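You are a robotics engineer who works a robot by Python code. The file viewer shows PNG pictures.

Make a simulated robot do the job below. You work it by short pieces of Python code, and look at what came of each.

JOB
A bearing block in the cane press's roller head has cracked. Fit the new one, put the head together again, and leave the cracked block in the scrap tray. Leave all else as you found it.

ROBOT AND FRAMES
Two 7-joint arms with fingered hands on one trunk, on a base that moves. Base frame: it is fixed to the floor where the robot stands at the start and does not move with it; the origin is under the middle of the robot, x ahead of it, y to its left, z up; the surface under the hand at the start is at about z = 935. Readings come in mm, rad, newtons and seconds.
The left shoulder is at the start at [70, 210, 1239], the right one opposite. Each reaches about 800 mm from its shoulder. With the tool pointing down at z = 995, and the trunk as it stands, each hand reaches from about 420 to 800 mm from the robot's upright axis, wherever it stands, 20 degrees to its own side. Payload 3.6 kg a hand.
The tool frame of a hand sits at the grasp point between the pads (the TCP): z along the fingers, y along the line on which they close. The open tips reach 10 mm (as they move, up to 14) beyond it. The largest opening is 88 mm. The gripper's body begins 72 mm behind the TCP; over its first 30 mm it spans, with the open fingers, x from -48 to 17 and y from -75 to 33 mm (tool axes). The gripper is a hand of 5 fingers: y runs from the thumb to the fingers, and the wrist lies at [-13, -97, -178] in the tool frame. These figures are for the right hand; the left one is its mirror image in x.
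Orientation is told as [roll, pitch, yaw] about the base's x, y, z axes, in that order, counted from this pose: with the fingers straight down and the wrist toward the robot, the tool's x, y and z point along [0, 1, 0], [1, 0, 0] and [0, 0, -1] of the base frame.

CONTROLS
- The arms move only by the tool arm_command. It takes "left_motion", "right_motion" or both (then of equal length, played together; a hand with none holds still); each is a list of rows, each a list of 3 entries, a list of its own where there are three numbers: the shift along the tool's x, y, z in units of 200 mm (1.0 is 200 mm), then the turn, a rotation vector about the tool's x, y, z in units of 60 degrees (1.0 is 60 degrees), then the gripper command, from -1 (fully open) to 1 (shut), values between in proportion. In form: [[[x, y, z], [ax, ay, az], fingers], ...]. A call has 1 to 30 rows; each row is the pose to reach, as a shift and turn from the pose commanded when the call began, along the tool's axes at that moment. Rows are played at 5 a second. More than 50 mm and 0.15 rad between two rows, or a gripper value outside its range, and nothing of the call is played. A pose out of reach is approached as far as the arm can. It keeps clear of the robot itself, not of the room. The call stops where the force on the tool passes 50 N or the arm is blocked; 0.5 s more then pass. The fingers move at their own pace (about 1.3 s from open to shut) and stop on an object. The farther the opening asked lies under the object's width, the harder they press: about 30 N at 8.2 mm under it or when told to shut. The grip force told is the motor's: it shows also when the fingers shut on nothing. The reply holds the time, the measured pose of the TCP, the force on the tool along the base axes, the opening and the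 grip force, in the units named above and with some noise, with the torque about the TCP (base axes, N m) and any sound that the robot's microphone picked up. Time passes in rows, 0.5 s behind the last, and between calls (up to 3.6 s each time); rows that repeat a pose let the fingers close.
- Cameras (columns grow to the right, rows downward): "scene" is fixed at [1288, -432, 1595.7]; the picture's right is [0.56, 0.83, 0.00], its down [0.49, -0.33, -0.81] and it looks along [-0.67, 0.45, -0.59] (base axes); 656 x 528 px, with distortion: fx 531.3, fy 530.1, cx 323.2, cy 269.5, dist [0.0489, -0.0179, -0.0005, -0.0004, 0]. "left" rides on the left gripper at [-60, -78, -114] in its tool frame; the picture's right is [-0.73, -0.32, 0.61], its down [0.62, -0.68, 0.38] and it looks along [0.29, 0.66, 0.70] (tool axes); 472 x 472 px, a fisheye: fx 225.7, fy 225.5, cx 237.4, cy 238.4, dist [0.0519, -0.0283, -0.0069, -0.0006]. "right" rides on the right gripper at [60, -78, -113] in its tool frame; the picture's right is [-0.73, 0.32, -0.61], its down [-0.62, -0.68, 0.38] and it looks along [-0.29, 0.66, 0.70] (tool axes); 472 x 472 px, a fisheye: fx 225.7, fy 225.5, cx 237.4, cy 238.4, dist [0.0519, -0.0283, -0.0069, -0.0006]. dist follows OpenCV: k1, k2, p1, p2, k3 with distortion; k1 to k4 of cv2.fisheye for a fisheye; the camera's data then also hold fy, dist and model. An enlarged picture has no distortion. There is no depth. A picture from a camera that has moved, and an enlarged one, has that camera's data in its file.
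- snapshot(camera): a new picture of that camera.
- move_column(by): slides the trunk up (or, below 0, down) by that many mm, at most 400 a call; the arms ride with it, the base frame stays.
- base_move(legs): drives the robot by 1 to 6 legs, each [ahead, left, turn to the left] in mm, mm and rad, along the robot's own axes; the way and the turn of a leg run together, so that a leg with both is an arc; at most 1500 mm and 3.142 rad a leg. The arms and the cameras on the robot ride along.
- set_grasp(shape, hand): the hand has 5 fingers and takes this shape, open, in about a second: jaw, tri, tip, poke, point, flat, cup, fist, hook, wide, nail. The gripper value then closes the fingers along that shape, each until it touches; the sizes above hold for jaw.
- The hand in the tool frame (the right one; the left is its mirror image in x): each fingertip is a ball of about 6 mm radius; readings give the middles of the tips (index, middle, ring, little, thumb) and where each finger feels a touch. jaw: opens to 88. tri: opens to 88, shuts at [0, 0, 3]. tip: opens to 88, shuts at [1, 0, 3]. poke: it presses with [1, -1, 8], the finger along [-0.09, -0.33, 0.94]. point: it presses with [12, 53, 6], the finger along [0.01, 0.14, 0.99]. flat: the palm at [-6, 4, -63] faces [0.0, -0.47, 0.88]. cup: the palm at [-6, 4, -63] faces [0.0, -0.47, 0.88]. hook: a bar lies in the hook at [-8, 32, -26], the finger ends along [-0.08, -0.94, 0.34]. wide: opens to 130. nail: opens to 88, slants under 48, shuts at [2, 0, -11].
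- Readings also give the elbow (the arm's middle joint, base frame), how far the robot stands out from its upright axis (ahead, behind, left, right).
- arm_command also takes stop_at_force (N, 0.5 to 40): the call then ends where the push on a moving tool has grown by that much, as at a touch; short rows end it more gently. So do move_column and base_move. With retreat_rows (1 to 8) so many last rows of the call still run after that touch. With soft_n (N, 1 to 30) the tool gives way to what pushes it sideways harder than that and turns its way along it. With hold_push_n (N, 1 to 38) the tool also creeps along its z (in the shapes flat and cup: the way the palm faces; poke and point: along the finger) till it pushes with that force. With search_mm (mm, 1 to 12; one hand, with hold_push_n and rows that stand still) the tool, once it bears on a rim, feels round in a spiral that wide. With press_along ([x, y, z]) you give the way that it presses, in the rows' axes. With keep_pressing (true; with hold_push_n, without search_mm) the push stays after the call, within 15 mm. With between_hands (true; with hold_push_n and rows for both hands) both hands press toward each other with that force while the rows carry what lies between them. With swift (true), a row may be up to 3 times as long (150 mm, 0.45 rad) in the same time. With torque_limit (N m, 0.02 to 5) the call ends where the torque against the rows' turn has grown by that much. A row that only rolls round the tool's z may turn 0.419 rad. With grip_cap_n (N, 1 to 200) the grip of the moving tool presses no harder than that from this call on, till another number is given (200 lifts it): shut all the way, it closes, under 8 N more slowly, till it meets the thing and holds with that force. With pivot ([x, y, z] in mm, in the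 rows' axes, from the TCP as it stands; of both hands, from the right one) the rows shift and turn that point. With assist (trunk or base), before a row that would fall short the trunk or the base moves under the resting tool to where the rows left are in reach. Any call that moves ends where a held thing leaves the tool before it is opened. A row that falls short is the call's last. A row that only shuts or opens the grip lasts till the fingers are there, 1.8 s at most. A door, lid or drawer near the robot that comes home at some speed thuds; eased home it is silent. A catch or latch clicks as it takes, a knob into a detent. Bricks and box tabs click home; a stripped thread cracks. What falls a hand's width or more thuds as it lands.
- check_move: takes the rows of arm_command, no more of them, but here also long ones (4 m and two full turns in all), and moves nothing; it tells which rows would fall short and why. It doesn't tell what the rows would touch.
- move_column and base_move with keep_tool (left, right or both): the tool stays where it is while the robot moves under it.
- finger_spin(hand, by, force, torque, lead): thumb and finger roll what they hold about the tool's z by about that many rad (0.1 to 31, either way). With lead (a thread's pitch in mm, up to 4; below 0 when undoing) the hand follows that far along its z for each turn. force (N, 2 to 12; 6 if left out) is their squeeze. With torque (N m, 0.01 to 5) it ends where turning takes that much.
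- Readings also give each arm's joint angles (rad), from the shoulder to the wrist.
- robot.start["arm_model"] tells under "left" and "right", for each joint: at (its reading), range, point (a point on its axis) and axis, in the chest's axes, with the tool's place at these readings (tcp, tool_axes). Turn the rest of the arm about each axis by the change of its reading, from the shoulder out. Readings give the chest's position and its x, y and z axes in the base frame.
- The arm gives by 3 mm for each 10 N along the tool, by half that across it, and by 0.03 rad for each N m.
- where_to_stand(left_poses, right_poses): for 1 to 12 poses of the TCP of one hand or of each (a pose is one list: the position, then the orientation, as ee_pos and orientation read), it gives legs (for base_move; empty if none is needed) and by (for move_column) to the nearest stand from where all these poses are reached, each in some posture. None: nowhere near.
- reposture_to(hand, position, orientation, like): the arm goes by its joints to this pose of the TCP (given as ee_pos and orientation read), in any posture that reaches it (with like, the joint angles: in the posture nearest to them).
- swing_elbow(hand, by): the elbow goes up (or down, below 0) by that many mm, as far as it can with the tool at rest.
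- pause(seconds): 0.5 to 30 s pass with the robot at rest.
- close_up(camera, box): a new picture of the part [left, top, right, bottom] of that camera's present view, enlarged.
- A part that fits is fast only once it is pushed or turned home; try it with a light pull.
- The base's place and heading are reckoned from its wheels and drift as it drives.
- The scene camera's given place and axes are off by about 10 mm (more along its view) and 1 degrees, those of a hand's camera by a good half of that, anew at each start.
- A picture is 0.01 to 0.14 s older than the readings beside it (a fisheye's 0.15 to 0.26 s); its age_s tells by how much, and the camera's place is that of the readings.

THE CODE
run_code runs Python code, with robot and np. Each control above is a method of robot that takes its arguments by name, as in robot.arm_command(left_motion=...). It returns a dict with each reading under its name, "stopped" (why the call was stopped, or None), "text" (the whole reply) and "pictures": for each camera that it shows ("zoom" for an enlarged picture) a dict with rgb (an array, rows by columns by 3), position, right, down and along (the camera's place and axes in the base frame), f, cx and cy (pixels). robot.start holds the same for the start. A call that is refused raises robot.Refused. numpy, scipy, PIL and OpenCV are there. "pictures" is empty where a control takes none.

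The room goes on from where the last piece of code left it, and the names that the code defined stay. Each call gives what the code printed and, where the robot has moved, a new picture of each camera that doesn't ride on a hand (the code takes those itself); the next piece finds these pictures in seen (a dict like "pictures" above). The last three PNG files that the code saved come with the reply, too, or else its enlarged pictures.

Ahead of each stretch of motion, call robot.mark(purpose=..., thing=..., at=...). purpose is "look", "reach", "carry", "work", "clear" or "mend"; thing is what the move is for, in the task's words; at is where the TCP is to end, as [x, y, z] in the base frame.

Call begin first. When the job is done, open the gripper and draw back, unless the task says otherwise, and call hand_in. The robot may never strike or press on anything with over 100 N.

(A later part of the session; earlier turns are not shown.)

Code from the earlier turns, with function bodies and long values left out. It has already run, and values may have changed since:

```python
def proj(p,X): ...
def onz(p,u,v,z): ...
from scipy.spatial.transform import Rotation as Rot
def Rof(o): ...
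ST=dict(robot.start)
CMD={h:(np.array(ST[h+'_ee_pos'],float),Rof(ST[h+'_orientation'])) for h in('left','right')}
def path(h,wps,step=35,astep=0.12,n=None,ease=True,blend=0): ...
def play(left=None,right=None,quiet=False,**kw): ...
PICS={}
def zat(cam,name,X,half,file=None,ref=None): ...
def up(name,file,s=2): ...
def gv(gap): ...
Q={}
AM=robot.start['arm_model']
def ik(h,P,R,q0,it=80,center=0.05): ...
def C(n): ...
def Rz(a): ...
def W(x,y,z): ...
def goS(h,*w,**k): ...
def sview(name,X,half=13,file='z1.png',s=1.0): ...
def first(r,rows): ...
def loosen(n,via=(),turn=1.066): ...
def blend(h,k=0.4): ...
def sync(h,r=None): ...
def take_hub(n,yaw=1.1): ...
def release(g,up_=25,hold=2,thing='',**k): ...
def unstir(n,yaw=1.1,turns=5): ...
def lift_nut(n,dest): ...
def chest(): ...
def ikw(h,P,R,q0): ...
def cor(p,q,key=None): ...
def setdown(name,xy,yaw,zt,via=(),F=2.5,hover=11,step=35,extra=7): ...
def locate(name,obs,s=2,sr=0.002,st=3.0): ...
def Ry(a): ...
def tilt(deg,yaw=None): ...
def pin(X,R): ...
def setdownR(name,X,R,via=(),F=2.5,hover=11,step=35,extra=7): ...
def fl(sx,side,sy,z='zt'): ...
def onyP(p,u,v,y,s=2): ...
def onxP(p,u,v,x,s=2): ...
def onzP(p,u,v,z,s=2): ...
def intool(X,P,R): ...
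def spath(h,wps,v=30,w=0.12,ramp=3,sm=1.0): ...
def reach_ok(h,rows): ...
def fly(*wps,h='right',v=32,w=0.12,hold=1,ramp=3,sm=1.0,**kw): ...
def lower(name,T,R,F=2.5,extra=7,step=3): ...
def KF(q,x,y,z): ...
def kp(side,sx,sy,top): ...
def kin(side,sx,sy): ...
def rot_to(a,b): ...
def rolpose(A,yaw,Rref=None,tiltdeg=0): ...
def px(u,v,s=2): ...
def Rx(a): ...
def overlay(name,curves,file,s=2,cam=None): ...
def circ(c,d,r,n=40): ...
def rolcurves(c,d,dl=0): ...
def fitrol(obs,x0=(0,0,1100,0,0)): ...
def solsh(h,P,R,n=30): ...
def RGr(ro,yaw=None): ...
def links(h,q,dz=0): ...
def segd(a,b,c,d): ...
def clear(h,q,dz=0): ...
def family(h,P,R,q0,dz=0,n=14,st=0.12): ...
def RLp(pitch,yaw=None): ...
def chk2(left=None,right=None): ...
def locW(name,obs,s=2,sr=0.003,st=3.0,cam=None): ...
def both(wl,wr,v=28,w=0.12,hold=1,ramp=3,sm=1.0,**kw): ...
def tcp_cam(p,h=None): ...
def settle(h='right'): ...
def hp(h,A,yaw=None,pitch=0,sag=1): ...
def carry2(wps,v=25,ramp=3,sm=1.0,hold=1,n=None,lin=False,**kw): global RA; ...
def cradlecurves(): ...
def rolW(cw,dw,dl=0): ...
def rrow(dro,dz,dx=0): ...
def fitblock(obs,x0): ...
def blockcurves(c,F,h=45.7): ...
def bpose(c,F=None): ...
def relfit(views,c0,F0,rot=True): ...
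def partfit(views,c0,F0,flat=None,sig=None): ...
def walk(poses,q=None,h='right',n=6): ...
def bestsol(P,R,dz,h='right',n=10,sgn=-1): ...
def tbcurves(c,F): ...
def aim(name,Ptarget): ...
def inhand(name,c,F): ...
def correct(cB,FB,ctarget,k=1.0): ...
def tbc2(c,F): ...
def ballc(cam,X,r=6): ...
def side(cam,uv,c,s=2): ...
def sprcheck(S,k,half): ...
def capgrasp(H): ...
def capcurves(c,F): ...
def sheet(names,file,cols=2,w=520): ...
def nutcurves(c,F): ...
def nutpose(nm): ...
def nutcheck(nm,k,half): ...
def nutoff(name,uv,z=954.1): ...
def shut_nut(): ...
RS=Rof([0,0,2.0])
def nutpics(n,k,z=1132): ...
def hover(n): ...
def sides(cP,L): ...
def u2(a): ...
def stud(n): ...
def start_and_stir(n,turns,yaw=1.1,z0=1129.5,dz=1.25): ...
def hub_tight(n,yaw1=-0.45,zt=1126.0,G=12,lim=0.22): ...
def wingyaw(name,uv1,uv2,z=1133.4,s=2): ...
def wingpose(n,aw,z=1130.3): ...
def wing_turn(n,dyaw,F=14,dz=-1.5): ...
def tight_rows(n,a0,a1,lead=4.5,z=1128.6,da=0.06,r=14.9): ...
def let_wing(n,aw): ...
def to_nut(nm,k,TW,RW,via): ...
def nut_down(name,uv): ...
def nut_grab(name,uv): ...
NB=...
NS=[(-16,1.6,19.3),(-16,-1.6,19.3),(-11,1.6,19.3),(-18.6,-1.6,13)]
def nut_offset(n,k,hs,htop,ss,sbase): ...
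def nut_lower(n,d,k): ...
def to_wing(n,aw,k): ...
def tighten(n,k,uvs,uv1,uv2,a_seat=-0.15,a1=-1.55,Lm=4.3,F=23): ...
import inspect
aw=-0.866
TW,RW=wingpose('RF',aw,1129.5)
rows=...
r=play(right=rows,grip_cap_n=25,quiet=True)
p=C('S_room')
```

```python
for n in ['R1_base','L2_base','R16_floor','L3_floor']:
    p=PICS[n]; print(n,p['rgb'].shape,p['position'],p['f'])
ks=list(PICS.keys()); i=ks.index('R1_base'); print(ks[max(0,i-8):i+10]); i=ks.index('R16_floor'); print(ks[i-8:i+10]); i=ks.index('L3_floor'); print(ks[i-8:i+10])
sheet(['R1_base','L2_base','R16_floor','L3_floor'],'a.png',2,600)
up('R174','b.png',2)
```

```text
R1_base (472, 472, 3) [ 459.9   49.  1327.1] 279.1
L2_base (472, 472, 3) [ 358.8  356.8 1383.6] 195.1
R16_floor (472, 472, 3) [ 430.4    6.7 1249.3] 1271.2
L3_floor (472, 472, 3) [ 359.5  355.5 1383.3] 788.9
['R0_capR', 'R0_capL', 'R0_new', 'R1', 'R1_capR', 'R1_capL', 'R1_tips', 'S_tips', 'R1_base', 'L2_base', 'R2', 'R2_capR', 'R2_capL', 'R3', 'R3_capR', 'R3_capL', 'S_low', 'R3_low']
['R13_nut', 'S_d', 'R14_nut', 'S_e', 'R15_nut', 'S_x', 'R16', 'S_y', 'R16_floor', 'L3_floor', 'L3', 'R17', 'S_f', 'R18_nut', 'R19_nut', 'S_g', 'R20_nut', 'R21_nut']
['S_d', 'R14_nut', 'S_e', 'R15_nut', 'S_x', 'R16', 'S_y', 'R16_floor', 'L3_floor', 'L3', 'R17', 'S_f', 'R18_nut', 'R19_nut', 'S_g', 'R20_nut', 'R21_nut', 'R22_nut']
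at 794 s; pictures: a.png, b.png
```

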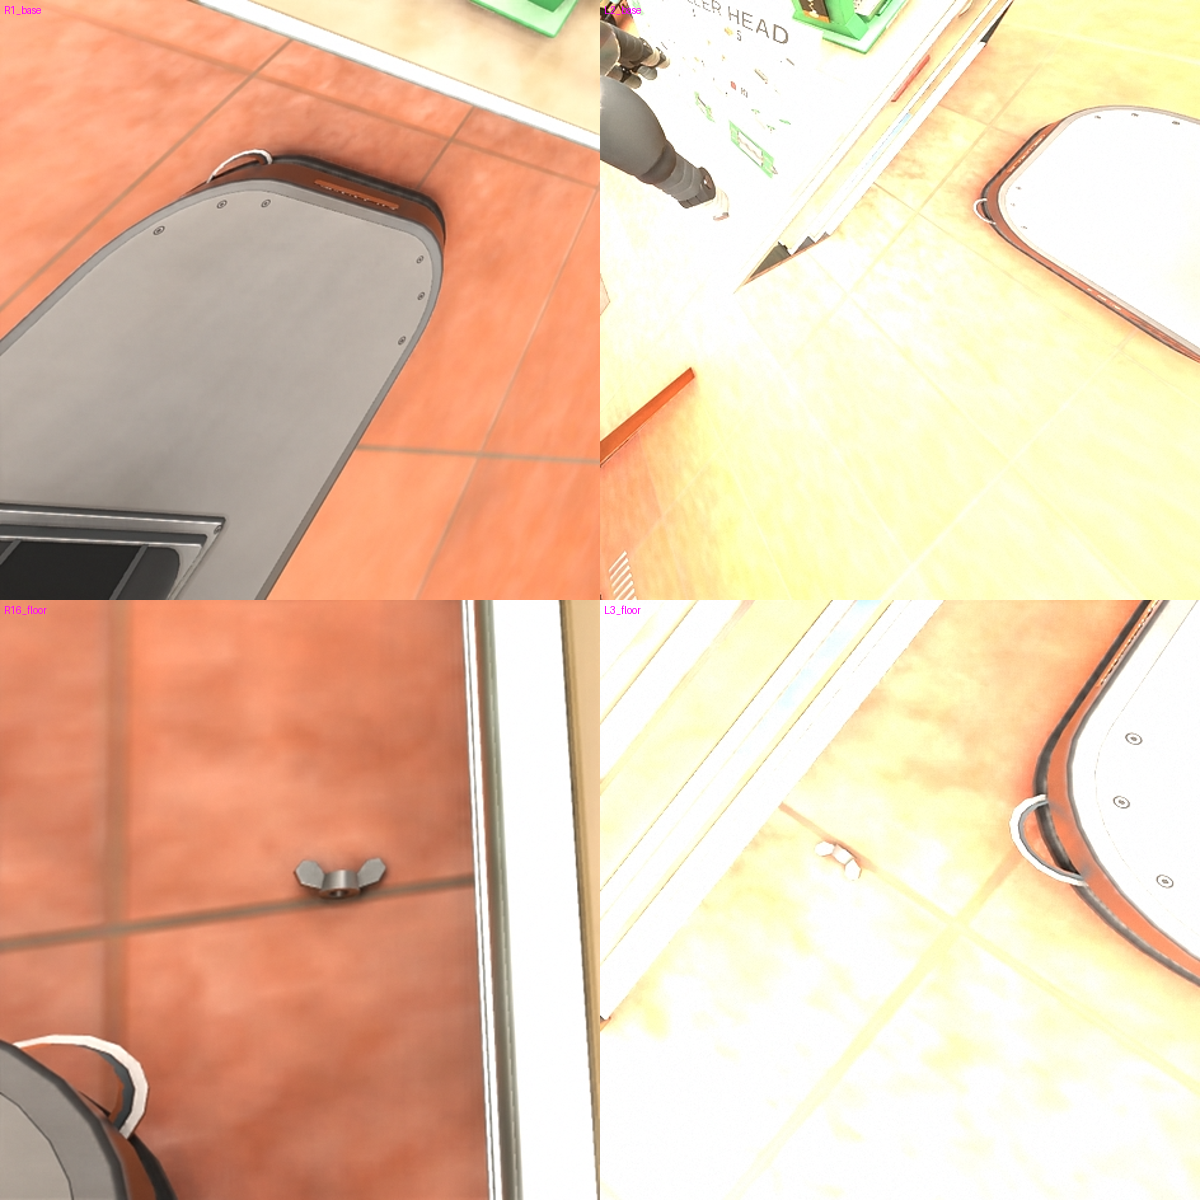

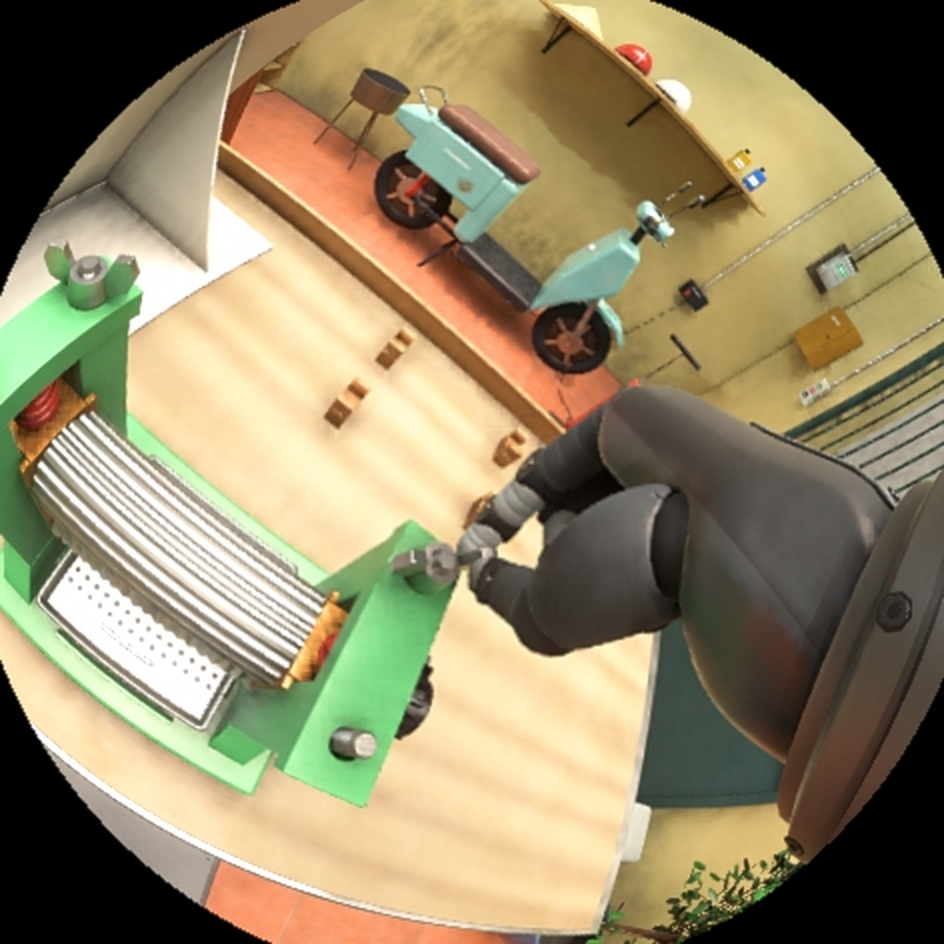

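```python
print(settle('right'), CMD['right'][0])
for h,X,nm,half in [('left',(287,0,290),'L175_b',45),('left',(372,318,5),'L175_n',40),('right',(287,0,290),'R175_b',45),('right',(372,318,5),'R175_n',40)]:
    p=robot.snapshot(camera=h)['pictures'][h]; print(nm,proj(p,X)); zat(h,nm,X,half)
    if h=='left': PICS[nm]['rgb']=((PICS[nm]['rgb']/255.)**3*255).astype(np.uint8)
sheet(['L175_b','L175_n','R175_b','R175_n'],'a.png',2,560)
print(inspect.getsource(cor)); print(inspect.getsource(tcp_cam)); print(Q)
```

```text
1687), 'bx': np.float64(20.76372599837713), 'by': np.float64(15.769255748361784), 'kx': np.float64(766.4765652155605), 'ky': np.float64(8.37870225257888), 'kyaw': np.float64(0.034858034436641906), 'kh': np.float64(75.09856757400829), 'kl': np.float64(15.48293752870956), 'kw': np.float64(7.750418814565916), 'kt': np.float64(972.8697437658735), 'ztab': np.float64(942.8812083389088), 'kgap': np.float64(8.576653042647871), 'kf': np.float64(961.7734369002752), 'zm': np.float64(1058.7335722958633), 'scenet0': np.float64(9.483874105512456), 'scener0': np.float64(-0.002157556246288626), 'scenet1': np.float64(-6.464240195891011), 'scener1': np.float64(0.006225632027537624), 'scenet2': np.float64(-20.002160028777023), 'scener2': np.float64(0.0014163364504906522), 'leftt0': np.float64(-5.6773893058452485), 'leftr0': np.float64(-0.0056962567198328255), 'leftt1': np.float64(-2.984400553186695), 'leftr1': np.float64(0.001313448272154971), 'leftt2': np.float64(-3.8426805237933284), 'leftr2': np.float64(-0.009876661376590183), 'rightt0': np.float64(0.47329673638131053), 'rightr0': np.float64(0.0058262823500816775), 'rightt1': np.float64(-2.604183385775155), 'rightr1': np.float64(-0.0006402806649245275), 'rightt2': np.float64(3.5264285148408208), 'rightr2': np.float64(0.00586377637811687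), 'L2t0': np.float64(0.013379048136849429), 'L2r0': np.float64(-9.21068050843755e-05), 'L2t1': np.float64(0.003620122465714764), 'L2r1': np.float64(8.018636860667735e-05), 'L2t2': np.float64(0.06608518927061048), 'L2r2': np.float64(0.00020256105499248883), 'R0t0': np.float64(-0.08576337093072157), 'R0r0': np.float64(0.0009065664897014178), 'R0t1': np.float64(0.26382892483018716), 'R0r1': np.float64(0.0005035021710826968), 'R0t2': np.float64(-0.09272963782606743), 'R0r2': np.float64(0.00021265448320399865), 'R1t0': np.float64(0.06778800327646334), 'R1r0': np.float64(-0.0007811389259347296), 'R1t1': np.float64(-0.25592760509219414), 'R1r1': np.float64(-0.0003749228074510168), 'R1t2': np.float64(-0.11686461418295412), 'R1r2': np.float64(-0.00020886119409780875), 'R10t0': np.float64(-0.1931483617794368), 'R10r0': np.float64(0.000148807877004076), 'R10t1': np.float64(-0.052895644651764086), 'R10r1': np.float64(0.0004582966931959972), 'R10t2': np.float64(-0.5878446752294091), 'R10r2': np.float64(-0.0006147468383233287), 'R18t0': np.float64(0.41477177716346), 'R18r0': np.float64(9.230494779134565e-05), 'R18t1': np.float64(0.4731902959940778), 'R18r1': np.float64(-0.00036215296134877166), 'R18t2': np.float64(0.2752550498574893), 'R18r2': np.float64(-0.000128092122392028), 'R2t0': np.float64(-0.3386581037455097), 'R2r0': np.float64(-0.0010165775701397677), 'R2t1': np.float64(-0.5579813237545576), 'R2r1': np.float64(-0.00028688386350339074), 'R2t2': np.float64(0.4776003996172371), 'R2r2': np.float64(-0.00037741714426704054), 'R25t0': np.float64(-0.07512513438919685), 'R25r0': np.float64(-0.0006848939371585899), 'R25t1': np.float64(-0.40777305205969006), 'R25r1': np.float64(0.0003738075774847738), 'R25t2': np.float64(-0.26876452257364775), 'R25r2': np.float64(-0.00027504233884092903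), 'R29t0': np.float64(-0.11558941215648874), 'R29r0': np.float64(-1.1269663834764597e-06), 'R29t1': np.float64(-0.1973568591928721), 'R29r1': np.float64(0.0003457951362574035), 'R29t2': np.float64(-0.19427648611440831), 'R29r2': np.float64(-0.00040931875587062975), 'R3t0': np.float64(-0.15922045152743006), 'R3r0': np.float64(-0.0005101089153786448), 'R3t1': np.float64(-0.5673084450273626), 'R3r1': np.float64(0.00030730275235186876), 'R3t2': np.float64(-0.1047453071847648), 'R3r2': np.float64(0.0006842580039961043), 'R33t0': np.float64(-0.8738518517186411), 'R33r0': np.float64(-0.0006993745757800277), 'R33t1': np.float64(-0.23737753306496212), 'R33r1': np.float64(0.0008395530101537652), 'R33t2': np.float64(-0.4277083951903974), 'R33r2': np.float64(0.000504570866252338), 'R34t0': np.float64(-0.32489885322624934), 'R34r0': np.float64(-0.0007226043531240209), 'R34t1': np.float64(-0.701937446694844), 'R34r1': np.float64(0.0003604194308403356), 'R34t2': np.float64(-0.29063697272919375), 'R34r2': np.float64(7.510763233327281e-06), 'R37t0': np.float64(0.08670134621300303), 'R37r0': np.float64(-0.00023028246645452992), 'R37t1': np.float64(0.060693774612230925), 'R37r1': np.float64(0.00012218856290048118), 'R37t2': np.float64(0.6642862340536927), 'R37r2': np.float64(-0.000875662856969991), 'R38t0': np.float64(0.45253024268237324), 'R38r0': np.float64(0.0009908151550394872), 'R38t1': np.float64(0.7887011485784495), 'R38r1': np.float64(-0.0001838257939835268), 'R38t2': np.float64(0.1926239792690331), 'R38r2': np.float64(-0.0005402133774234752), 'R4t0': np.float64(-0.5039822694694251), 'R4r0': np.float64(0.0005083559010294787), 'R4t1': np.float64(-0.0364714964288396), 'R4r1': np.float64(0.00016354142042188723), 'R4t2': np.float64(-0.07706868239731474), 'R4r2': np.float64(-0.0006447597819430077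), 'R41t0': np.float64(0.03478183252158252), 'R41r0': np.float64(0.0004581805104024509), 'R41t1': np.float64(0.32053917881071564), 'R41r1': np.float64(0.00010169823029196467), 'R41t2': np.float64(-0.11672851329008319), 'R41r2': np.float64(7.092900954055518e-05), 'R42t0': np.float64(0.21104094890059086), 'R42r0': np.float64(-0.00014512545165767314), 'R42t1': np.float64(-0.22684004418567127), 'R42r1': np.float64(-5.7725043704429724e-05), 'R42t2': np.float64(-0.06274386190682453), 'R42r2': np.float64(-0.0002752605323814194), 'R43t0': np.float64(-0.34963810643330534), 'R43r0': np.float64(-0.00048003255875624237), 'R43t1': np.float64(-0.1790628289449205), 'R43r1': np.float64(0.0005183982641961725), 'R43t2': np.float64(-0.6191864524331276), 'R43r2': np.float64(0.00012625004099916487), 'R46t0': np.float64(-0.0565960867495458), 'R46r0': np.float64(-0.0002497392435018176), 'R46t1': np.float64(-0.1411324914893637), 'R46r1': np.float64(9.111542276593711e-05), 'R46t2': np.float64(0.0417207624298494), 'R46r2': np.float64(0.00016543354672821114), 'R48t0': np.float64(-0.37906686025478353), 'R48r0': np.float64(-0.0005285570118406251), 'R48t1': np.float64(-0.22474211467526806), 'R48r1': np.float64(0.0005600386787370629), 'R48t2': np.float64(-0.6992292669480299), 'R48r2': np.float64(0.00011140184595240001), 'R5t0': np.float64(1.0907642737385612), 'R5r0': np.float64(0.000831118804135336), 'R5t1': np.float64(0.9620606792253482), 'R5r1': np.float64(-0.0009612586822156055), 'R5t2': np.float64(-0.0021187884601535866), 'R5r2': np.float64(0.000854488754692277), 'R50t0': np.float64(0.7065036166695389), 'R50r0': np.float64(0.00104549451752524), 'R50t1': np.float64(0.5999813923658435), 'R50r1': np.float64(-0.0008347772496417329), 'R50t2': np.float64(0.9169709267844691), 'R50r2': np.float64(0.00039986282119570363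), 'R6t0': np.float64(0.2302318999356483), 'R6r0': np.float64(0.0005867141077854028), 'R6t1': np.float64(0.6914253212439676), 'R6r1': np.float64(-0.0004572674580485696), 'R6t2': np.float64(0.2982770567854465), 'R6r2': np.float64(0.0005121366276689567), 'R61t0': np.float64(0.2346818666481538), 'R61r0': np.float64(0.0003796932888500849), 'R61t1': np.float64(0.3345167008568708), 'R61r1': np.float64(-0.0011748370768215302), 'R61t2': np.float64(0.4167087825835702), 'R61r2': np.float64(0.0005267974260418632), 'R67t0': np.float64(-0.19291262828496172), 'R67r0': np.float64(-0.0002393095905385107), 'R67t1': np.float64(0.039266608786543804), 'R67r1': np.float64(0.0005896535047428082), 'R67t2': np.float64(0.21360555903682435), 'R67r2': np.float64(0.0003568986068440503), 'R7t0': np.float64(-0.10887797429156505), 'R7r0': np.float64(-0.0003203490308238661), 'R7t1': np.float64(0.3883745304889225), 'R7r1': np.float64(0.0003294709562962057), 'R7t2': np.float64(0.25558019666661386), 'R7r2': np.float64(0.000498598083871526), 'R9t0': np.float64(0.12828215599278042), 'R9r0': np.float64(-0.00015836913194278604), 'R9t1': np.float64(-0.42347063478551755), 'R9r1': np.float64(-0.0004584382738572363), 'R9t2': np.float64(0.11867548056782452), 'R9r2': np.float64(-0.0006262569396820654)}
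at 794 s; pictures: a.png
```

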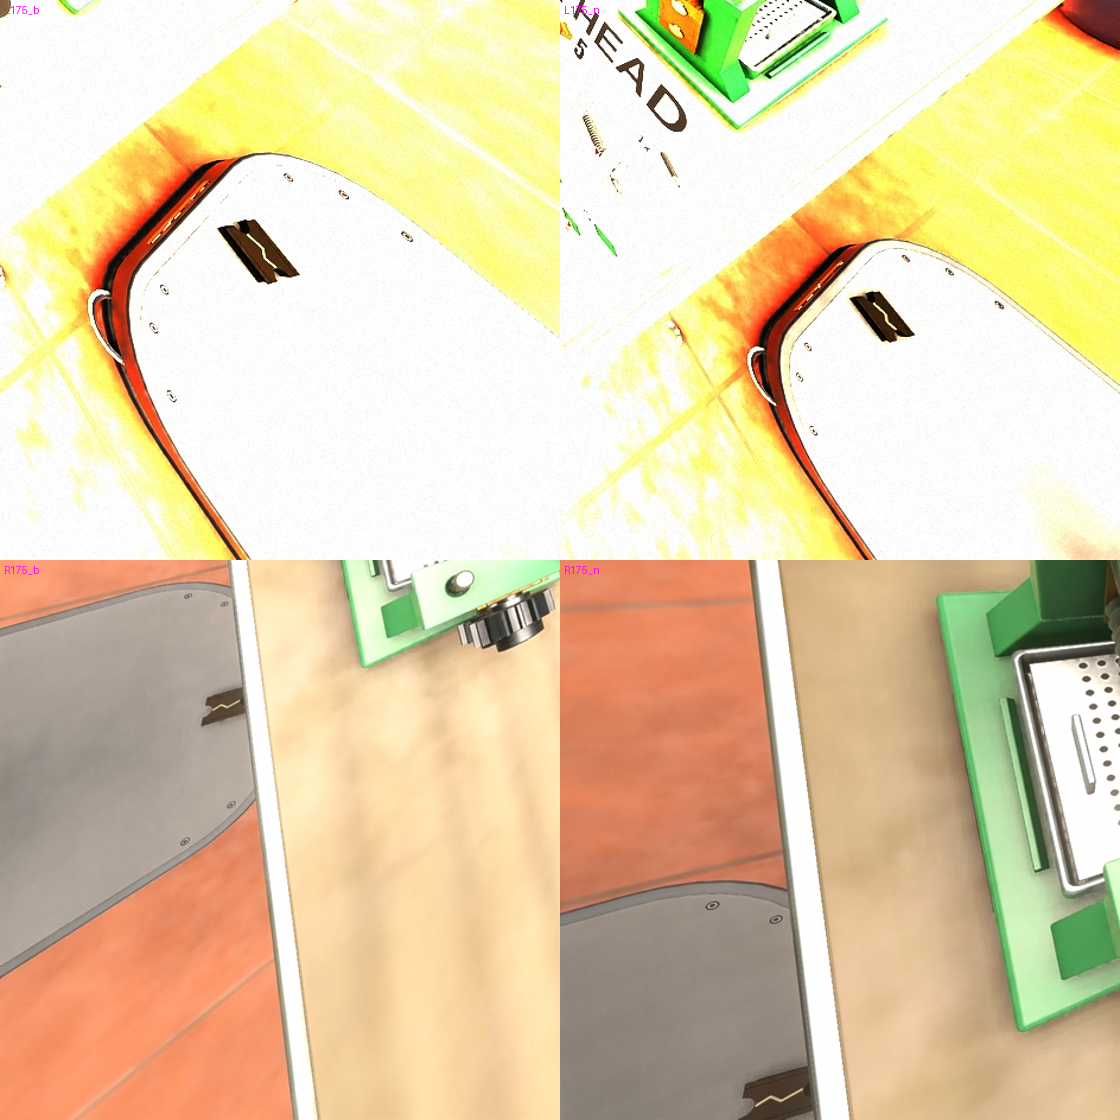

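```python
print(AM['right']['range'],AM['left']['range'])
for h in('left','right'): print(h,links(h,np.array(ST[h+'_joint angles'])).round())
def b2w(b):  # base pose -> rotation, origin
    return Rz(b[2]),np.array([b[0],b[1],0.])
B0=np.array(ST['robot x, y, heading'])
def ikb(h,P,R,b,dz,q0,it=80,center=0.05):
    A,o=b2w(b); A0,o0=b2w(B0); ch,CA_=chest()
    Pw=A0@A.T@(np.array(P,float)-o)+o0-[0,0,dz]; Rw=A0@A.T@R
    q,e,mg,_=ik(h,CA_.T@(Pw-ch),CA_.T@Rw,q0,it=it,center=center)
    L=(links(h,q,dz)-o0)@A0@A.T+o
    return q,e,mg,L
qR=np.array(ST['right_joint angles']); qL=np.array(ST['left_joint angles'])
print('nut, right hand')
for b in [(-110,100,0.7),(-110,200,0.5),(-110,300,0.3),(-110,400,0.1),(-60,200,0.6),(-110,7,0.9)]:
    for dz in(-760,-650):
        q,e,mg,L=ikb('right',(372,318,10),tilt(20,1.57),b,dz,qR); print(b,dz,q.round(2),round(e,1),round(mg,2),L[3].round(),L[5].round())
print('nut, left hand')
def tiltL(deg,yaw): return Rof([0,0,yaw])@Ry(np.radians(deg))
print(tilt(20,1.57).round(2),tiltL(20,-1.57).round(2),tiltL(-20,-1.57).round(2))
```

```text
[[-1.15192, 2.96706], [-0.40143, 2.56563], [-2.56563, 2.56563], [0.03491, 2.51327], [-2.86234, 2.86234], [-1.41372, 1.41372], [-3.00197, 3.00197]] [[-1.15192, 2.96706], [-0.40143, 2.56563], [-2.56563, 2.56563], [0.03491, 2.51327], [-2.86234, 2.86234], [-1.41372, 1.41372], [-3.00197, 3.00197]]
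left [[ 167.  155. 1233.]
 [ 161.  222. 1233.]
 [ 158.  314. 1240.]
 [ 177.  528. 1273.]
 [ 260.  516. 1323.]
 [ 416.  434. 1413.]
 [ 457.  414. 1382.]]
right [[ 195. -129. 1233.]
 [ 201. -196. 1233.]
 [ 260. -244. 1286.]
 [ 415. -331. 1410.]
 [ 470. -250. 1407.]
 [ 535.  -68. 1368.]
 [ 561.  -46. 1324.]]
nut, right hand
(-110, 100, 0.7) -760 [ 0.86  0.75 -1.57  1.66  0.3  -0.64  0.5 ] 0.0 0.77 [343. -39. 313.] [323. 221. 181.]
(-110, 100, 0.7) -650 [ 0.72  0.54 -1.61  1.21  0.04 -0.38  0.68] 0.0 0.94 [306.   1. 373.] [323. 221. 181.]
(-110, 200, 0.5) -760 [ 0.87  0.79 -1.62  1.73  0.36 -0.55  0.33] 0.0 0.78 [307. -37. 318.] [323. 221. 181.]
(-110, 200, 0.5) -650 [ 0.75  0.58 -1.71  1.29  0.04 -0.29  0.61] 0.0 0.86 [284.  11. 381.] [323. 221. 181.]
(-110, 300, 0.3) -760 [ 0.95  0.81 -1.73  1.73  0.54 -0.41  0.07] 0.0 0.78 [258. -20. 334.] [323. 221. 181.]
(-110, 300, 0.3) -650 [ 0.84  0.59 -1.86  1.29  0.02 -0.15  0.59] 0.0 0.7 [252.  36. 397.] [323. 221. 181.]
(-110, 400, 0.1) -760 [ 1.26  0.74 -2.14  1.65  0.75 -0.14 -0.05] 0.0 0.43 [227.  32. 383.] [323. 221. 181.]
(-110, 400, 0.1) -650 [ 0.93  0.56 -2.    1.2  -0.15  0.07  0.72] 0.0 0.57 [209.  79. 410.] [323. 221. 181.]
(-60, 200, 0.6) -760 [ 0.72  0.9  -1.57  1.93  0.11 -0.68  0.54] 0.0 0.58 [361. -37. 313.] [323. 221. 181.]
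(-60, 200, 0.6) -650 [ 0.58  0.7  -1.59  1.5  -0.18 -0.46  0.75] 0.0 0.96 [332.  -1. 371.] [323. 221. 181.]
(-110, 7, 0.9) -760 [ 0.87  0.74 -1.54  1.55  0.31 -0.68  0.61] 0.0 0.74 [363. -35. 316.] [323. 221. 181.]
(-110, 7, 0.9) -650 [ 0.73  0.52 -1.56  1.08  0.08 -0.41  0.76] 0.0 0.92 [316.   1. 374.] [323. 221. 181.]
nut, left hand
[[-0.94  0.    0.34]
 [ 0.    1.   -0.  ]
 [-0.34  0.   -0.94]] [[ 0.94  0.    0.34]
 [ 0.   -1.    0.  ]
 [ 0.34  0.   -0.94]] [[ 0.94  0.   -0.34]
 [ 0.   -1.   -0.  ]
 [-0.34  0.   -0.94]]
at 794 s; pictures: none, as the robot has not moved
```

```python
BLK=np.array([287,0,279.])
for h,yaw,sg in(('right',1.36,1),('left',1.36-np.pi,-1),('left',2.96-np.pi,-1)):
    for dz in(-350,-450,-550,-650):
        for t in(0,-25,-40):
            R=tiltL(sg*t*-1,yaw) if h=='left' else tilt(t,yaw)
            if h=='left' and abs(yaw)>1: R=tiltL(t,yaw)
            q,e,mg,L=ikb(h,BLK,R,B0,dz,qR if h=='right' else np.array([0.8,0.8,-1.6,1.7,0.3,-0.6,0.5]))
            cam=BLK+R@[63.5*sg,-86,-121]
            print(h,round(yaw,2),dz,t,q.round(2),round(e,1),round(mg,2),L[3].round(),L[5].round(),cam.round())
```

```text
right 1.36 -350 0 [ 0.3   0.6  -1.71  1.67 -0.15 -0.46  0.6 ] 0.0 0.84 [ 292. -337.  625.] [279. -97. 457.] [207. -71. 400.]
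right 1.36 -350 -25 [ 0.75  0.46 -2.21  1.48  0.1  -0.01  1.09] 0.0 0.36 [ 392. -293.  662.] [ 351. -113.  435.] [263. -83. 415.]
right 1.36 -350 -40 [ 0.66  0.44 -2.05  1.26 -0.5   0.4   1.77] 0.0 0.52 [ 376. -288.  647.] [ 388. -121.  407.] [297. -90. 413.]
right 1.36 -450 0 [ 0.35  0.74 -1.67  2.09  0.01 -0.74  0.47] 0.0 0.42 [ 300. -374.  551.] [279. -97. 457.] [207. -71. 400.]
right 1.36 -450 -25 [ 0.75  0.7  -1.98  1.93  0.77 -0.34  0.34] 0.0 0.58 [ 382. -358.  592.] [ 351. -113.  435.] [263. -83. 415.]
right 1.36 -450 -40 [ 1.06  0.5  -2.39  1.76  0.1   0.14  1.43] 0.0 0.17 [ 446. -302.  629.] [ 388. -121.  407.] [297. -90. 413.]
right 1.36 -550 0 [ 0.47  0.8  -1.68  2.45  0.11 -1.02  0.48] 0.0 0.07 [ 324. -386.  474.] [279. -97. 457.] [207. -71. 400.]
right 1.36 -550 -25 [ 0.69  0.86 -1.71  2.28  0.83 -0.66  0.31] 0.0 0.23 [ 360. -396.  510.] [ 351. -113.  435.] [263. -83. 415.]
right 1.36 -550 -40 [ 1.36  0.56 -2.48  2.13  0.85  0.01  0.82] 0.0 0.08 [ 473. -318.  605.] [ 388. -121.  407.] [297. -90. 413.]
right 1.36 -650 0 [ 0.9   0.78 -1.83  2.51  0.29 -1.26  0.73] 178.2 0.0 [ 400. -374.  429.] [324. -93. 404.] [207. -71. 400.]
right 1.36 -650 -25 [ 0.9   0.91 -1.66  2.51  0.93 -0.83  0.51] 36.7 0.0 [ 386. -404.  450.] [ 362. -113.  425.] [263. -83. 415.]
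right 1.36 -650 -40 [ 0.84  0.94 -1.58  2.41  1.4  -0.73  0.21] 0.0 0.1 [ 376. -410.  447.] [ 388. -121.  407.] [297. -90. 413.]
left -1.78 -350 0 [ 0.39  0.43 -1.66  1.52  0.88 -0.55 -0.75] 0.0 0.83 [259. 332. 613.] [320.  92. 457.] [243.  97. 400.]
left -1.78 -350 -25 [ 0.43  0.26 -1.53  1.21  1.44 -0.9  -1.04] 0.0 0.51 [282. 286. 607.] [392.  77. 435.] [299.  85. 415.]
left -1.78 -350 -40 [ 0.47  0.1  -1.54  0.87  1.7  -1.11 -1.16] 0.0 0.3 [301. 238. 609.] [428.  69. 407.] [333.  78. 413.]
left -1.78 -450 0 [ 0.45  0.55 -1.6   1.94  0.74 -0.8  -0.5 ] 0.0 0.57 [266. 369. 534.] [320.  92. 457.] [243.  97. 400.]
left -1.78 -450 -25 [ 0.61  0.42 -1.64  1.68  1.38 -0.93 -0.66] 0.0 0.48 [315. 338. 543.] [392.  77. 435.] [299.  85. 415.]
left -1.78 -450 -40 [ 0.65  0.33 -1.66  1.45  1.7  -1.06 -0.76] 0.0 0.35 [332. 310. 543.] [428.  69. 407.] [333.  78. 413.]
left -1.78 -550 0 [ 0.68  0.59 -1.68  2.27  0.74 -0.97 -0.21] 0.0 0.24 [314. 384. 470.] [320.  92. 457.] [243.  97. 400.]
left -1.78 -550 -25 [ 0.83  0.49 -1.7   2.01  1.4  -0.96 -0.36] 0.0 0.45 [356. 362. 489.] [392.  77. 435.] [299.  85. 415.]
left -1.78 -550 -40 [ 0.85  0.43 -1.7   1.82  1.74 -1.05 -0.48] 0.0 0.37 [366. 343. 488.] [428.  69. 407.] [333.  78. 413.]
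left -1.78 -650 0 [ 1.09  0.53 -1.77  2.51  0.88 -1.01  0.14] 0.0 0.0 [392. 376. 449.] [320.  92. 457.] [243.  97. 400.]
left -1.78 -650 -25 [ 1.11  0.5  -1.7   2.25  1.54 -0.96 -0.12] 0.0 0.26 [399. 369. 453.] [392.  77. 435.] [299.  85. 415.]
left -1.78 -650 -40 [ 1.06  0.47 -1.68  2.07  1.84 -1.04 -0.25] 0.0 0.38 [398. 358. 441.] [428.  69. 407.] [333.  78. 413.]
left -0.18 -350 0 [-0.28  0.26 -1.15  1.55 -0.83 -0.9   1.28] 0.0 0.51 [ 84. 267. 588.] [194.  30. 457.] [191. -47. 400.]
left -0.18 -350 -25 [-0.26  0.41 -1.09  1.56 -0.69 -0.43  1.52] 0.0 0.81 [ 90. 315. 598.] [207. 103. 435.] [201.   9. 415.]
left -0.18 -350 -40 [-0.31  0.4  -0.93  1.45 -0.4  -0.04  1.34] 0.0 0.8 [ 79. 313. 600.] [214. 139. 407.] [208.  44. 413.]
left -0.18 -450 0 [-0.48  0.27 -1.02  1.97 -0.77 -1.05  0.91] 0.0 0.36 [ 30. 267. 508.] [194.  30. 457.] [191. -47. 400.]
left -0.18 -450 -25 [-0.21  0.58 -1.21  2.   -0.5  -0.75  1.4 ] 0.0 0.51 [100. 363. 516.] [207. 103. 435.] [201.   9. 415.]
left -0.18 -450 -40 [-0.27  0.63 -1.09  1.93 -0.4  -0.38  1.47] 0.0 0.58 [ 89. 376. 526.] [214. 139. 407.] [208.  44. 413.]
left -0.18 -550 0 [-0.69  0.14 -0.95  2.3  -0.8  -1.17  0.55] 0.0 0.22 [-23. 225. 436.] [194.  30. 457.] [191. -47. 400.]
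left -0.18 -550 -25 [-0.27  0.61 -1.17  2.37 -0.39 -1.03  1.19] 0.0 0.14 [ 87. 369. 422.] [207. 103. 435.] [201.   9. 415.]
left -0.18 -550 -40 [-0.19  0.76 -1.2   2.32 -0.32 -0.7   1.46] 0.0 0.2 [108. 410. 444.] [214. 139. 407.] [208.  44. 413.]
left -0.18 -650 0 [-0.86 -0.06 -1.06  2.51 -0.95 -1.29  0.21] 19.2 0.0 [-57. 157. 375.] [192.  24. 451.] [191. -47. 400.]
left -0.18 -650 -25 [-0.56  0.37 -0.96  2.51 -0.33 -1.29  0.7 ] 122.9 0.0 [ 10. 296. 325.] [204.  87. 389.] [201.   9. 415.]
left -0.18 -650 -40 [-0.15  0.77 -1.2   2.51 -0.21 -1.03  1.35] 113.1 0.0 [118. 414. 345.] [219. 140. 365.] [208.  44. 413.]
at 794 s; pictures: none, as the robot has not moved
```

```python
NF=np.array([372,318,10.])
q0=np.array([0.85,0.75,-1.6,1.65,0.3,-0.6,0.5])
for b in [(-100,100,0.7),(-100,200,0.5),(-100,270,0.35),(-100,350,0.2),(-100,450,0.0)]:
    for dz in(-750,):
        o=[]
        for nm,R in(('bore',tilt(20,1.57)),('w+45',tilt(45,0)),('w-45',tilt(-45,0)),('hub',tilt(0,1.57))):
            q,e,mg,L=ikb('right',NF,R,b,dz,q0); print(b,dz,nm,q.round(2),round(e,1),round(mg,2),L[3].round(),L[5].round())
```

```text
(-100, 100, 0.7) -750 bore [ 0.67  0.72 -1.35  1.65  0.3  -0.68  0.33] 0.0 0.73 [330. -50. 292.] [323. 221. 181.]
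(-100, 100, 0.7) -750 w+45 [ 1.09 -0.19 -2.23  0.55  1.11 -1.41  1.49] 105.8 0.0 [234. 210. 329.] [272. 437. 148.]
(-100, 100, 0.7) -750 w-45 [-0.09  0.27 -0.39  1.66 -0.3  -0.59  1.67] 0.0 0.67 [139. -69. 184.] [275. 183. 127.]
(-100, 100, 0.7) -750 hub [ 0.8   0.74 -1.41  1.49  1.07 -0.53 -0.08] 0.0 0.89 [348. -40. 315.] [385. 221. 188.]
(-100, 200, 0.5) -750 bore [ 0.67  0.77 -1.4   1.73  0.38 -0.59  0.15] 0.0 0.79 [292. -46. 298.] [323. 221. 181.]
(-100, 200, 0.5) -750 w+45 [ 0.29 -0.4  -0.1   0.99 -1.39 -1.41  0.71] 44.0 0.0 [102. 209. 222.] [289. 416. 134.]
(-100, 200, 0.5) -750 w-45 [-0.1   0.43 -0.49  1.72 -0.12 -0.51  1.58] 0.0 0.8 [117. -53. 197.] [275. 183. 127.]
(-100, 200, 0.5) -750 hub [ 0.8   0.75 -1.44  1.55  1.22 -0.54 -0.34] 0.0 0.87 [311. -31. 316.] [385. 221. 188.]
(-100, 270, 0.35) -750 bore [ 0.71  0.79 -1.46  1.73  0.52 -0.51 -0.05] 0.0 0.78 [256. -35. 306.] [323. 221. 181.]
(-100, 270, 0.35) -750 w+45 [ 0.17 -0.4  -0.24  1.15 -1.33 -1.41  0.6 ] 0.0 0.0 [ 67. 240. 212.] [275. 435. 145.]
(-100, 270, 0.35) -750 w-45 [-0.04  0.55 -0.6   1.71  0.04 -0.43  1.5 ] 0.0 0.8 [103. -37. 213.] [275. 183. 127.]
(-100, 270, 0.35) -750 hub [ 0.82  0.74 -1.46  1.54  1.38 -0.58 -0.59] 0.0 0.84 [274. -17. 318.] [385. 221. 188.]
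(-100, 350, 0.2) -750 bore [ 0.81  0.82 -1.57  1.7   0.79 -0.4  -0.34] 0.0 0.81 [216. -11. 324.] [323. 221. 181.]
(-100, 350, 0.2) -750 w+45 [ 0.07 -0.32 -0.32  1.31 -1.25 -1.33  0.48] 0.0 0.08 [ 39. 269. 198.] [275. 435. 145.]
(-100, 350, 0.2) -750 w-45 [ 0.08  0.7  -0.75  1.68  0.27 -0.31  1.38] 0.0 0.84 [ 88. -12. 237.] [275. 183. 127.]
(-100, 350, 0.2) -750 hub [ 1.42  0.56 -2.4   1.49 -0.28  0.2   1.48] 0.0 0.16 [300.  66. 421.] [385. 221. 188.]
(-100, 450, 0.0) -750 bore [ 1.35  0.65 -2.33  1.58  0.64  0.02  0.09] 0.0 0.24 [219.  69. 409.] [323. 221. 181.]
(-100, 450, 0.0) -750 w+45 [ 0.05 -0.2  -0.41  1.4  -1.11 -1.23  0.35] 0.0 0.19 [ 14. 310. 186.] [275. 435. 145.]
(-100, 450, 0.0) -750 w-45 [ 0.46  0.83 -1.21  1.53  0.79 -0.09  1.08] 0.0 0.98 [ 82.  30. 285.] [275. 183. 127.]
(-100, 450, 0.0) -750 hub [ 1.16  0.65 -1.93  1.32 -0.95  0.59  1.74] 0.0 0.64 [208.  76. 370.] [385. 221. 188.]
at 794 s; pictures: none, as the robot has not moved
```

```python
def seqb(h,poses,b,dz,q,n=6,show=True):
    prev=None; out=[]
    for nm,P,R in poses:
        P=np.array(P,float); worst=0; mm=9
        if prev is None: q,worst,mm,L=ikb(h,P,R,b,dz,q)
        else:
            for k in range(1,n+1):
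                Pk=prev[0]+(P-prev[0])*k/n; Rk=prev[1]@Rot.from_rotvec(Rot.from_matrix(prev[1].T@R).as_rotvec()*k/n).as_matrix()
                q,e,mg,L=ikb(h,Pk,Rk,b,dz,q,it=30,center=0.03); worst=max(worst,e); mm=min(mm,mg)
        prev=(P,R); out.append((nm,round(worst,1),round(mm,2)))
        if show: print(' ',nm,q.round(2),round(worst,1),round(mm,2),L[3].round(),L[5].round())
    return q,out
sR=stud('RN')
for b in [(115,-130,0.0),(115,-200,0.0),(115,-200,0.1),(115,-260,0.1)]:
    print(b)
    N=np.array([660,-220,953.])
    seqb('right',[('set',N,tilt(10,2.14)),('w+',N,tilt(45,0.57)),('w-',N,tilt(-45,0.57)),('hub',N,tilt(0,2.14)),('hov',sR+[0,0,1143],RS),('st',sR+[0,0,1128],Rof([0,0,1.1])),('ti',sR+[0,-15,1128],Rof([0,0,0.0]))],b,0,qR)
    for yaw,t in((-0.8,0),(-1.2,20),(-1.57,25)):
        q,e,mg,L=ikb('left',(850,-245,965),tiltL(t,yaw),b,0,np.array([1.2,0.6,-1.6,1.0,0.8,-0.6,0.])); print('  tray',yaw,t,q.round(2),round(e,1),round(mg,2),L[3].round(),L[5].round())
```

```text
(115, -130, 0.0)
  set [ 1.35  0.54 -1.53  1.24  2.07 -1.25 -1.65] 0.0 0.17 [ 458. -475. 1173.] [ 697. -312. 1130.]
  w+ [ 1.48  0.42 -1.95  1.9   0.39 -1.41  0.92] 33.3 0.0 [ 476. -442. 1198.] [ 515. -174. 1088.]
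  w- [ 1.01  0.74 -1.22  1.41  2.01 -0.82 -0.07] 0.0 0.15 [ 400. -529. 1113.] [ 651. -386. 1070.]
  hub [ 1.39  0.42 -1.6   1.04  2.13 -1.4  -1.62] 0.0 0.01 [ 474. -441. 1181.] [ 723. -295. 1131.]
  hov [ 1.72  0.09 -1.49  1.41  2.12 -1.19 -0.73] 0.0 0.09 [ 491. -341. 1283.] [ 588.  -68. 1321.]
  st [ 1.86  0.18 -1.64  1.8   1.49 -0.94  0.62] 0.0 0.31 [ 482. -368. 1320.] [ 503.  -77. 1306.]
  ti [ 2.27 -0.11 -1.91  1.79  1.55 -1.22  1.89] 0.0 0.19 [ 424. -281. 1420.] [ 439.  -12. 1306.]
  tray -0.8 0 [ 1.35 -0.32 -1.41  0.15  1.6  -0.81 -0.46] 74.6 0.09 [ 464.  -43. 1177.] [ 732. -149. 1121.]
  tray -1.2 20 [ 1.32 -0.23 -1.44  0.37  1.49 -0.74 -0.81] 71.2 0.17 [ 471.  -20. 1165.] [ 722. -160. 1112.]
  tray -1.57 25 [ 1.34 -0.36 -1.17  0.03  1.69 -0.86 -1.61] 76.8 0.0 [ 460.  -54. 1180.] [ 730. -141. 1109.]
(115, -200, 0.0)
  set [ 1.33  0.38 -1.51  1.18  2.01 -1.21 -1.55] 0.0 0.2 [ 475. -499. 1166.] [ 697. -312. 1130.]
  w+ [ 1.64  0.12 -2.12  1.74  0.6  -1.41  1.11] 9.6 0.0 [ 495. -424. 1238.] [ 515. -174. 1088.]
  w- [ 1.06  0.61 -1.3   1.41  1.9  -0.72  0.1 ] 0.0 0.17 [ 424. -565. 1110.] [ 651. -386. 1070.]
  hub [ 1.37  0.25 -1.54  0.96  2.08 -1.38 -1.54] 0.0 0.03 [ 485. -460. 1173.] [ 723. -295. 1131.]
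  hov [ 1.72 -0.15 -1.47  1.14  2.1  -1.21 -0.75] 0.0 0.1 [ 483. -338. 1280.] [ 588.  -68. 1321.]
  st [ 1.85 -0.05 -1.63  1.56  1.5  -0.95  0.62] 0.0 0.3 [ 480. -368. 1317.] [ 503.  -77. 1306.]
  ti [ 2.22 -0.32 -1.87  1.5   1.6  -1.27  1.81] 0.0 0.09 [ 418. -289. 1398.] [ 439.  -12. 1306.]
  tray -0.8 0 [ 1.37 -0.21 -1.34  0.16  1.63 -0.86 -0.59] 44.1 0.12 [ 477.  -83. 1182.] [ 754. -160. 1130.]
  tray -1.2 20 [ 1.34 -0.15 -1.29  0.33  1.49 -0.79 -0.98] 29.3 0.25 [ 480.  -64. 1171.] [ 749. -171. 1126.]
  tray -1.57 25 [ 1.35 -0.22 -1.15  0.11  1.73 -0.92 -1.68] 39.4 0.07 [ 477.  -83. 1181.] [ 756. -147. 1121.]
(115, -200, 0.1)
  set [ 1.31  0.56 -1.49  1.32  1.99 -1.17 -1.49] 0.0 0.24 [ 488. -513. 1166.] [ 697. -312. 1130.]
  w+ [ 1.72  0.2  -2.22  1.83  0.64 -1.41  1.23] 10.3 0.0 [ 515. -410. 1261.] [ 515. -174. 1088.]
  w- [ 1.06  0.78 -1.34  1.53  1.94 -0.64  0.12] 0.0 0.16 [ 437. -578. 1123.] [ 651. -386. 1070.]
  hub [ 1.35  0.44 -1.51  1.13  2.05 -1.34 -1.47] 0.0 0.07 [ 500. -480. 1171.] [ 723. -295. 1131.]
  hov [ 1.71  0.01 -1.48  1.28  2.06 -1.18 -0.66] 0.0 0.14 [ 507. -346. 1280.] [ 588.  -68. 1321.]
  st [ 1.87  0.08 -1.65  1.66  1.46 -0.96  0.7 ] 0.0 0.32 [ 501. -369. 1321.] [ 503.  -77. 1306.]
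  ti [ 2.25 -0.22 -1.93  1.59  1.61 -1.26  1.88] 0.0 0.15 [ 432. -286. 1409.] [ 439.  -12. 1306.]
  tray -0.8 0 [ 1.35 -0.32 -1.36  0.14  1.62 -0.85 -0.6 ] 73.4 0.08 [ 454.  -80. 1178.] [ 730. -157. 1121.]
  tray -1.2 20 [ 1.32 -0.22 -1.39  0.39  1.53 -0.77 -0.95] 65.5 0.18 [ 459.  -51. 1165.] [ 723. -167. 1115.]
  tray -1.57 25 [ 1.34 -0.34 -1.17  0.07  1.73 -0.92 -1.7 ] 73.2 0.03 [ 453.  -84. 1179.] [ 730. -146. 1111.]
(115, -260, 0.1)
  set [ 1.31  0.4  -1.47  1.23  1.95 -1.15 -1.42] 0.0 0.26 [ 501. -527. 1161.] [ 697. -312. 1130.]
  w+ [ 1.71  0.01 -2.21  1.66  0.75 -1.41  1.22] 2.4 0.0 [ 510. -411. 1259.] [ 515. -174. 1088.]
  w- [ 1.1   0.65 -1.38  1.49  1.8  -0.59  0.29] 0.0 0.16 [ 458. -601. 1118.] [ 651. -386. 1070.]
  hub [ 1.34  0.28 -1.49  1.01  2.01 -1.33 -1.42] 0.0 0.08 [ 507. -490. 1166.] [ 723. -295. 1131.]
  hov [ 1.71 -0.22 -1.46  0.98  2.05 -1.22 -0.73] 0.0 0.14 [ 486. -339. 1277.] [ 588.  -68. 1321.]
  st [ 1.84 -0.12 -1.63  1.42  1.48 -0.97  0.65] 0.0 0.23 [ 490. -369. 1313.] [ 503.  -77. 1306.]
  ti [ 2.17 -0.4  -1.89  1.3   1.62 -1.33  1.78] 1.2 0.0 [ 422. -296. 1379.] [ 440.  -13. 1306.]
  tray -0.8 0 [ 1.33 -0.14 -1.3   0.33  1.54 -0.9  -0.57] 63.6 0.26 [ 465.  -87. 1171.] [ 743. -166. 1124.]
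  tray -1.2 20 [ 1.33 -0.16 -1.27  0.33  1.54 -0.82 -1.11] 39.1 0.24 [ 464.  -91. 1170.] [ 741. -173. 1124.]
  tray -1.57 25 [ 1.35 -0.21 -1.17  0.13  1.77 -0.96 -1.75] 47.9 0.1 [ 463. -107. 1179.] [ 746. -149. 1120.]
at 794 s; pictures: none, as the robot has not moved
```

```python
import itertools
res=[]
for b in [(115,-70,0.0),(115,-40,0.1),(115,-120,0.1)]:
  for N in [(620,-150),(690,-170),(690,-110),(640,-220),(700,-240)]:
    for yw in (0.3,0.57,0.85,1.1):
        N3=np.array([*N,953.])
        q,o=seqb('right',[('w+',N3,tilt(35,yw)),('w-',N3,tilt(-52,yw))],b,0,np.array([1.6,0.4,-2.0,1.8,0.6,-1.2,1.0]),n=4,show=False)
        ql,e,mg,L=ikb('left',N3,tiltL(15,yw-np.pi/2),b,0,np.array([1.2,0.3,-1.6,1.2,1.0,-0.8,0.]))
        res.append((min([m for _,_,m in o]+[mg])-max([e_ for _,e_,_ in o]+[e])/20,b,N,yw,o,round(e,1),round(mg,2)))
for r_ in sorted(res,key=lambda t:-t[0])[:14]: print(r_)
for b in [(115,-70,0.0),(115,-40,0.1),(109,7,0.097)]:
    for yaw,t in((0.04,0),(0.6,0),(1.0,15),(1.57,20)):
        q,e,mg,L=ikb('right',(855,-258,965),tilt(t,yaw),b,0,np.array([1.2,0.6,-1.6,1.0,0.8,-0.6,0.])); print(b,'tray',yaw,t,q.round(2),round(e,1),round(mg,2),L[3].round(),L[5].round())
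```

```text
(np.float64(0.23999999917917245), (115, -70, 0.0), (700, -240), 0.57, [('w+', np.float64(0.0), np.float64(0.24)), ('w-', np.float64(0.0), np.float64(0.26))], np.float64(0.0), np.float64(0.3))
(np.float64(0.2199999990384026), (115, -120, 0.1), (690, -110), 0.85, [('w+', np.float64(0.0), np.float64(0.22)), ('w-', np.float64(0.0), np.float64(0.27))], np.float64(0.0), np.float64(0.4))
(np.float64(0.20999999903841185), (115, -120, 0.1), (640, -220), 0.85, [('w+', np.float64(0.0), np.float64(0.21)), ('w-', np.float64(0.0), np.float64(0.29))], np.float64(0.0), np.float64(0.32))
(np.float64(0.19999999903840368), (115, -120, 0.1), (690, -170), 0.85, [('w+', np.float64(0.0), np.float64(0.26)), ('w-', np.float64(0.0), np.float64(0.2))], np.float64(0.0), np.float64(0.39))
(np.float64(0.17999999903841818), (115, -40, 0.1), (690, -110), 0.85, [('w+', np.float64(0.0), np.float64(0.28)), ('w-', np.float64(0.0), np.float64(0.18))], np.float64(0.0), np.float64(0.38))
(np.float64(0.17999999903841504), (115, -40, 0.1), (620, -150), 0.85, [('w+', np.float64(0.0), np.float64(0.18)), ('w-', np.float64(0.0), np.float64(0.33))], np.float64(0.0), np.float64(0.3))
(np.float64(0.16999999897863363), (115, -70, 0.0), (620, -150), 0.85, [('w+', np.float64(0.0), np.float64(0.17)), ('w-', np.float64(0.0), np.float64(0.32))], np.float64(0.0), np.float64(0.28))
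(np.float64(0.16999999891584744), (115, -120, 0.1), (620, -150), 1.1, [('w+', np.float64(0.0), np.float64(0.28)), ('w-', np.float64(0.0), np.float64(0.17))], np.float64(0.0), np.float64(0.23))
(np.float64(0.15999999917917895), (115, -70, 0.0), (690, -170), 0.57, [('w+', np.float64(0.0), np.float64(0.16)), ('w-', np.float64(0.0), np.float64(0.43))], np.float64(0.0), np.float64(0.47))
(np.float64(0.1499999992737068), (115, -120, 0.1), (700, -240), 0.57, [('w+', np.float64(0.0), np.float64(0.15)), ('w-', np.float64(0.0), np.float64(0.43))], np.float64(0.0), np.float64(0.31))
(np.float64(0.1499999991791881), (115, -70, 0.0), (690, -110), 0.57, [('w+', np.float64(0.0), np.float64(0.15)), ('w-', np.float64(0.0), np.float64(0.41))], np.float64(0.0), np.float64(0.48))
(np.float64(0.13999999927369836), (115, -40, 0.1), (690, -170), 0.57, [('w+', np.float64(0.0), np.float64(0.14)), ('w-', np.float64(0.0), np.float64(0.44))], np.float64(0.0), np.float64(0.3))
(np.float64(0.13999999897863025), (115, -70, 0.0), (690, -110), 0.85, [('w+', np.float64(0.0), np.float64(0.29)), ('w-', np.float64(0.0), np.float64(0.14))], np.float64(0.0), np.float64(0.37))
(np.float64(0.13999999897862295), (115, -70, 0.0), (640, -220), 0.85, [('w+', np.float64(0.0), np.float64(0.32)), ('w-', np.float64(0.0), np.float64(0.14))], np.float64(0.0), np.float64(0.29))
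(115, -70, 0.0) tray 0.04 0 [ 1.33  0.34 -1.32  0.74  1.03 -0.91  0.44] 0.0 0.5 [ 479. -356. 1168.] [ 759. -274. 1143.]
(115, -70, 0.0) tray 0.6 0 [ 1.37  0.15 -1.06  0.19  1.48 -0.95 -0.74] 2.9 0.16 [ 491. -302. 1187.] [ 780. -323. 1143.]
(115, -70, 0.0) tray 1.0 15 [ 1.32  0.27 -1.12  0.45  1.53 -0.93 -1.09] 0.0 0.42 [ 483. -337. 1170.] [ 774. -321. 1140.]
(115, -70, 0.0) tray 1.57 20 [ 1.33  0.29 -1.15  0.39  1.84 -1.18 -1.79] 35.2 0.24 [ 483. -342. 1172.] [ 773. -347. 1134.]
(115, -40, 0.1) tray 0.04 0 [ 1.3   0.6  -1.33  0.94  1.05 -0.92  0.49] 0.0 0.5 [ 482. -367. 1168.] [ 759. -274. 1143.]
(115, -40, 0.1) tray 0.6 0 [ 1.29  0.52 -1.17  0.63  1.54 -0.95 -0.54] 0.0 0.47 [ 491. -344. 1167.] [ 782. -323. 1143.]
(115, -40, 0.1) tray 1.0 15 [ 1.26  0.57 -1.16  0.73  1.58 -0.92 -0.99] 0.0 0.49 [ 485. -358. 1161.] [ 774. -321. 1140.]
(115, -40, 0.1) tray 1.57 20 [ 1.39  0.29 -1.02  0.03  1.79 -1.29 -2.02] 19.1 0.0 [ 512. -277. 1195.] [ 789. -349. 1137.]
(109, 7, 0.097) tray 0.04 0 [ 1.29  0.63 -1.28  0.84  1.14 -0.88  0.31] 0.0 0.53 [ 472. -328. 1168.] [ 759. -274. 1143.]
(109, 7, 0.097) tray 0.6 0 [ 1.36  0.39 -1.01  0.19  1.56 -1.01 -0.89] 0.7 0.16 [ 499. -261. 1187.] [ 782. -323. 1143.]
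(109, 7, 0.097) tray 1.0 15 [ 1.28  0.52 -1.07  0.5   1.62 -0.99 -1.22] 0.0 0.42 [ 483. -301. 1168.] [ 774. -321. 1140.]
(109, 7, 0.097) tray 1.57 20 [ 1.39  0.36 -1.09  0.03  1.87 -1.33 -2.07] 35.6 0.0 [ 502. -251. 1194.] [ 774. -343. 1139.]
at 794 s; pictures: none, as the robot has not moved
```

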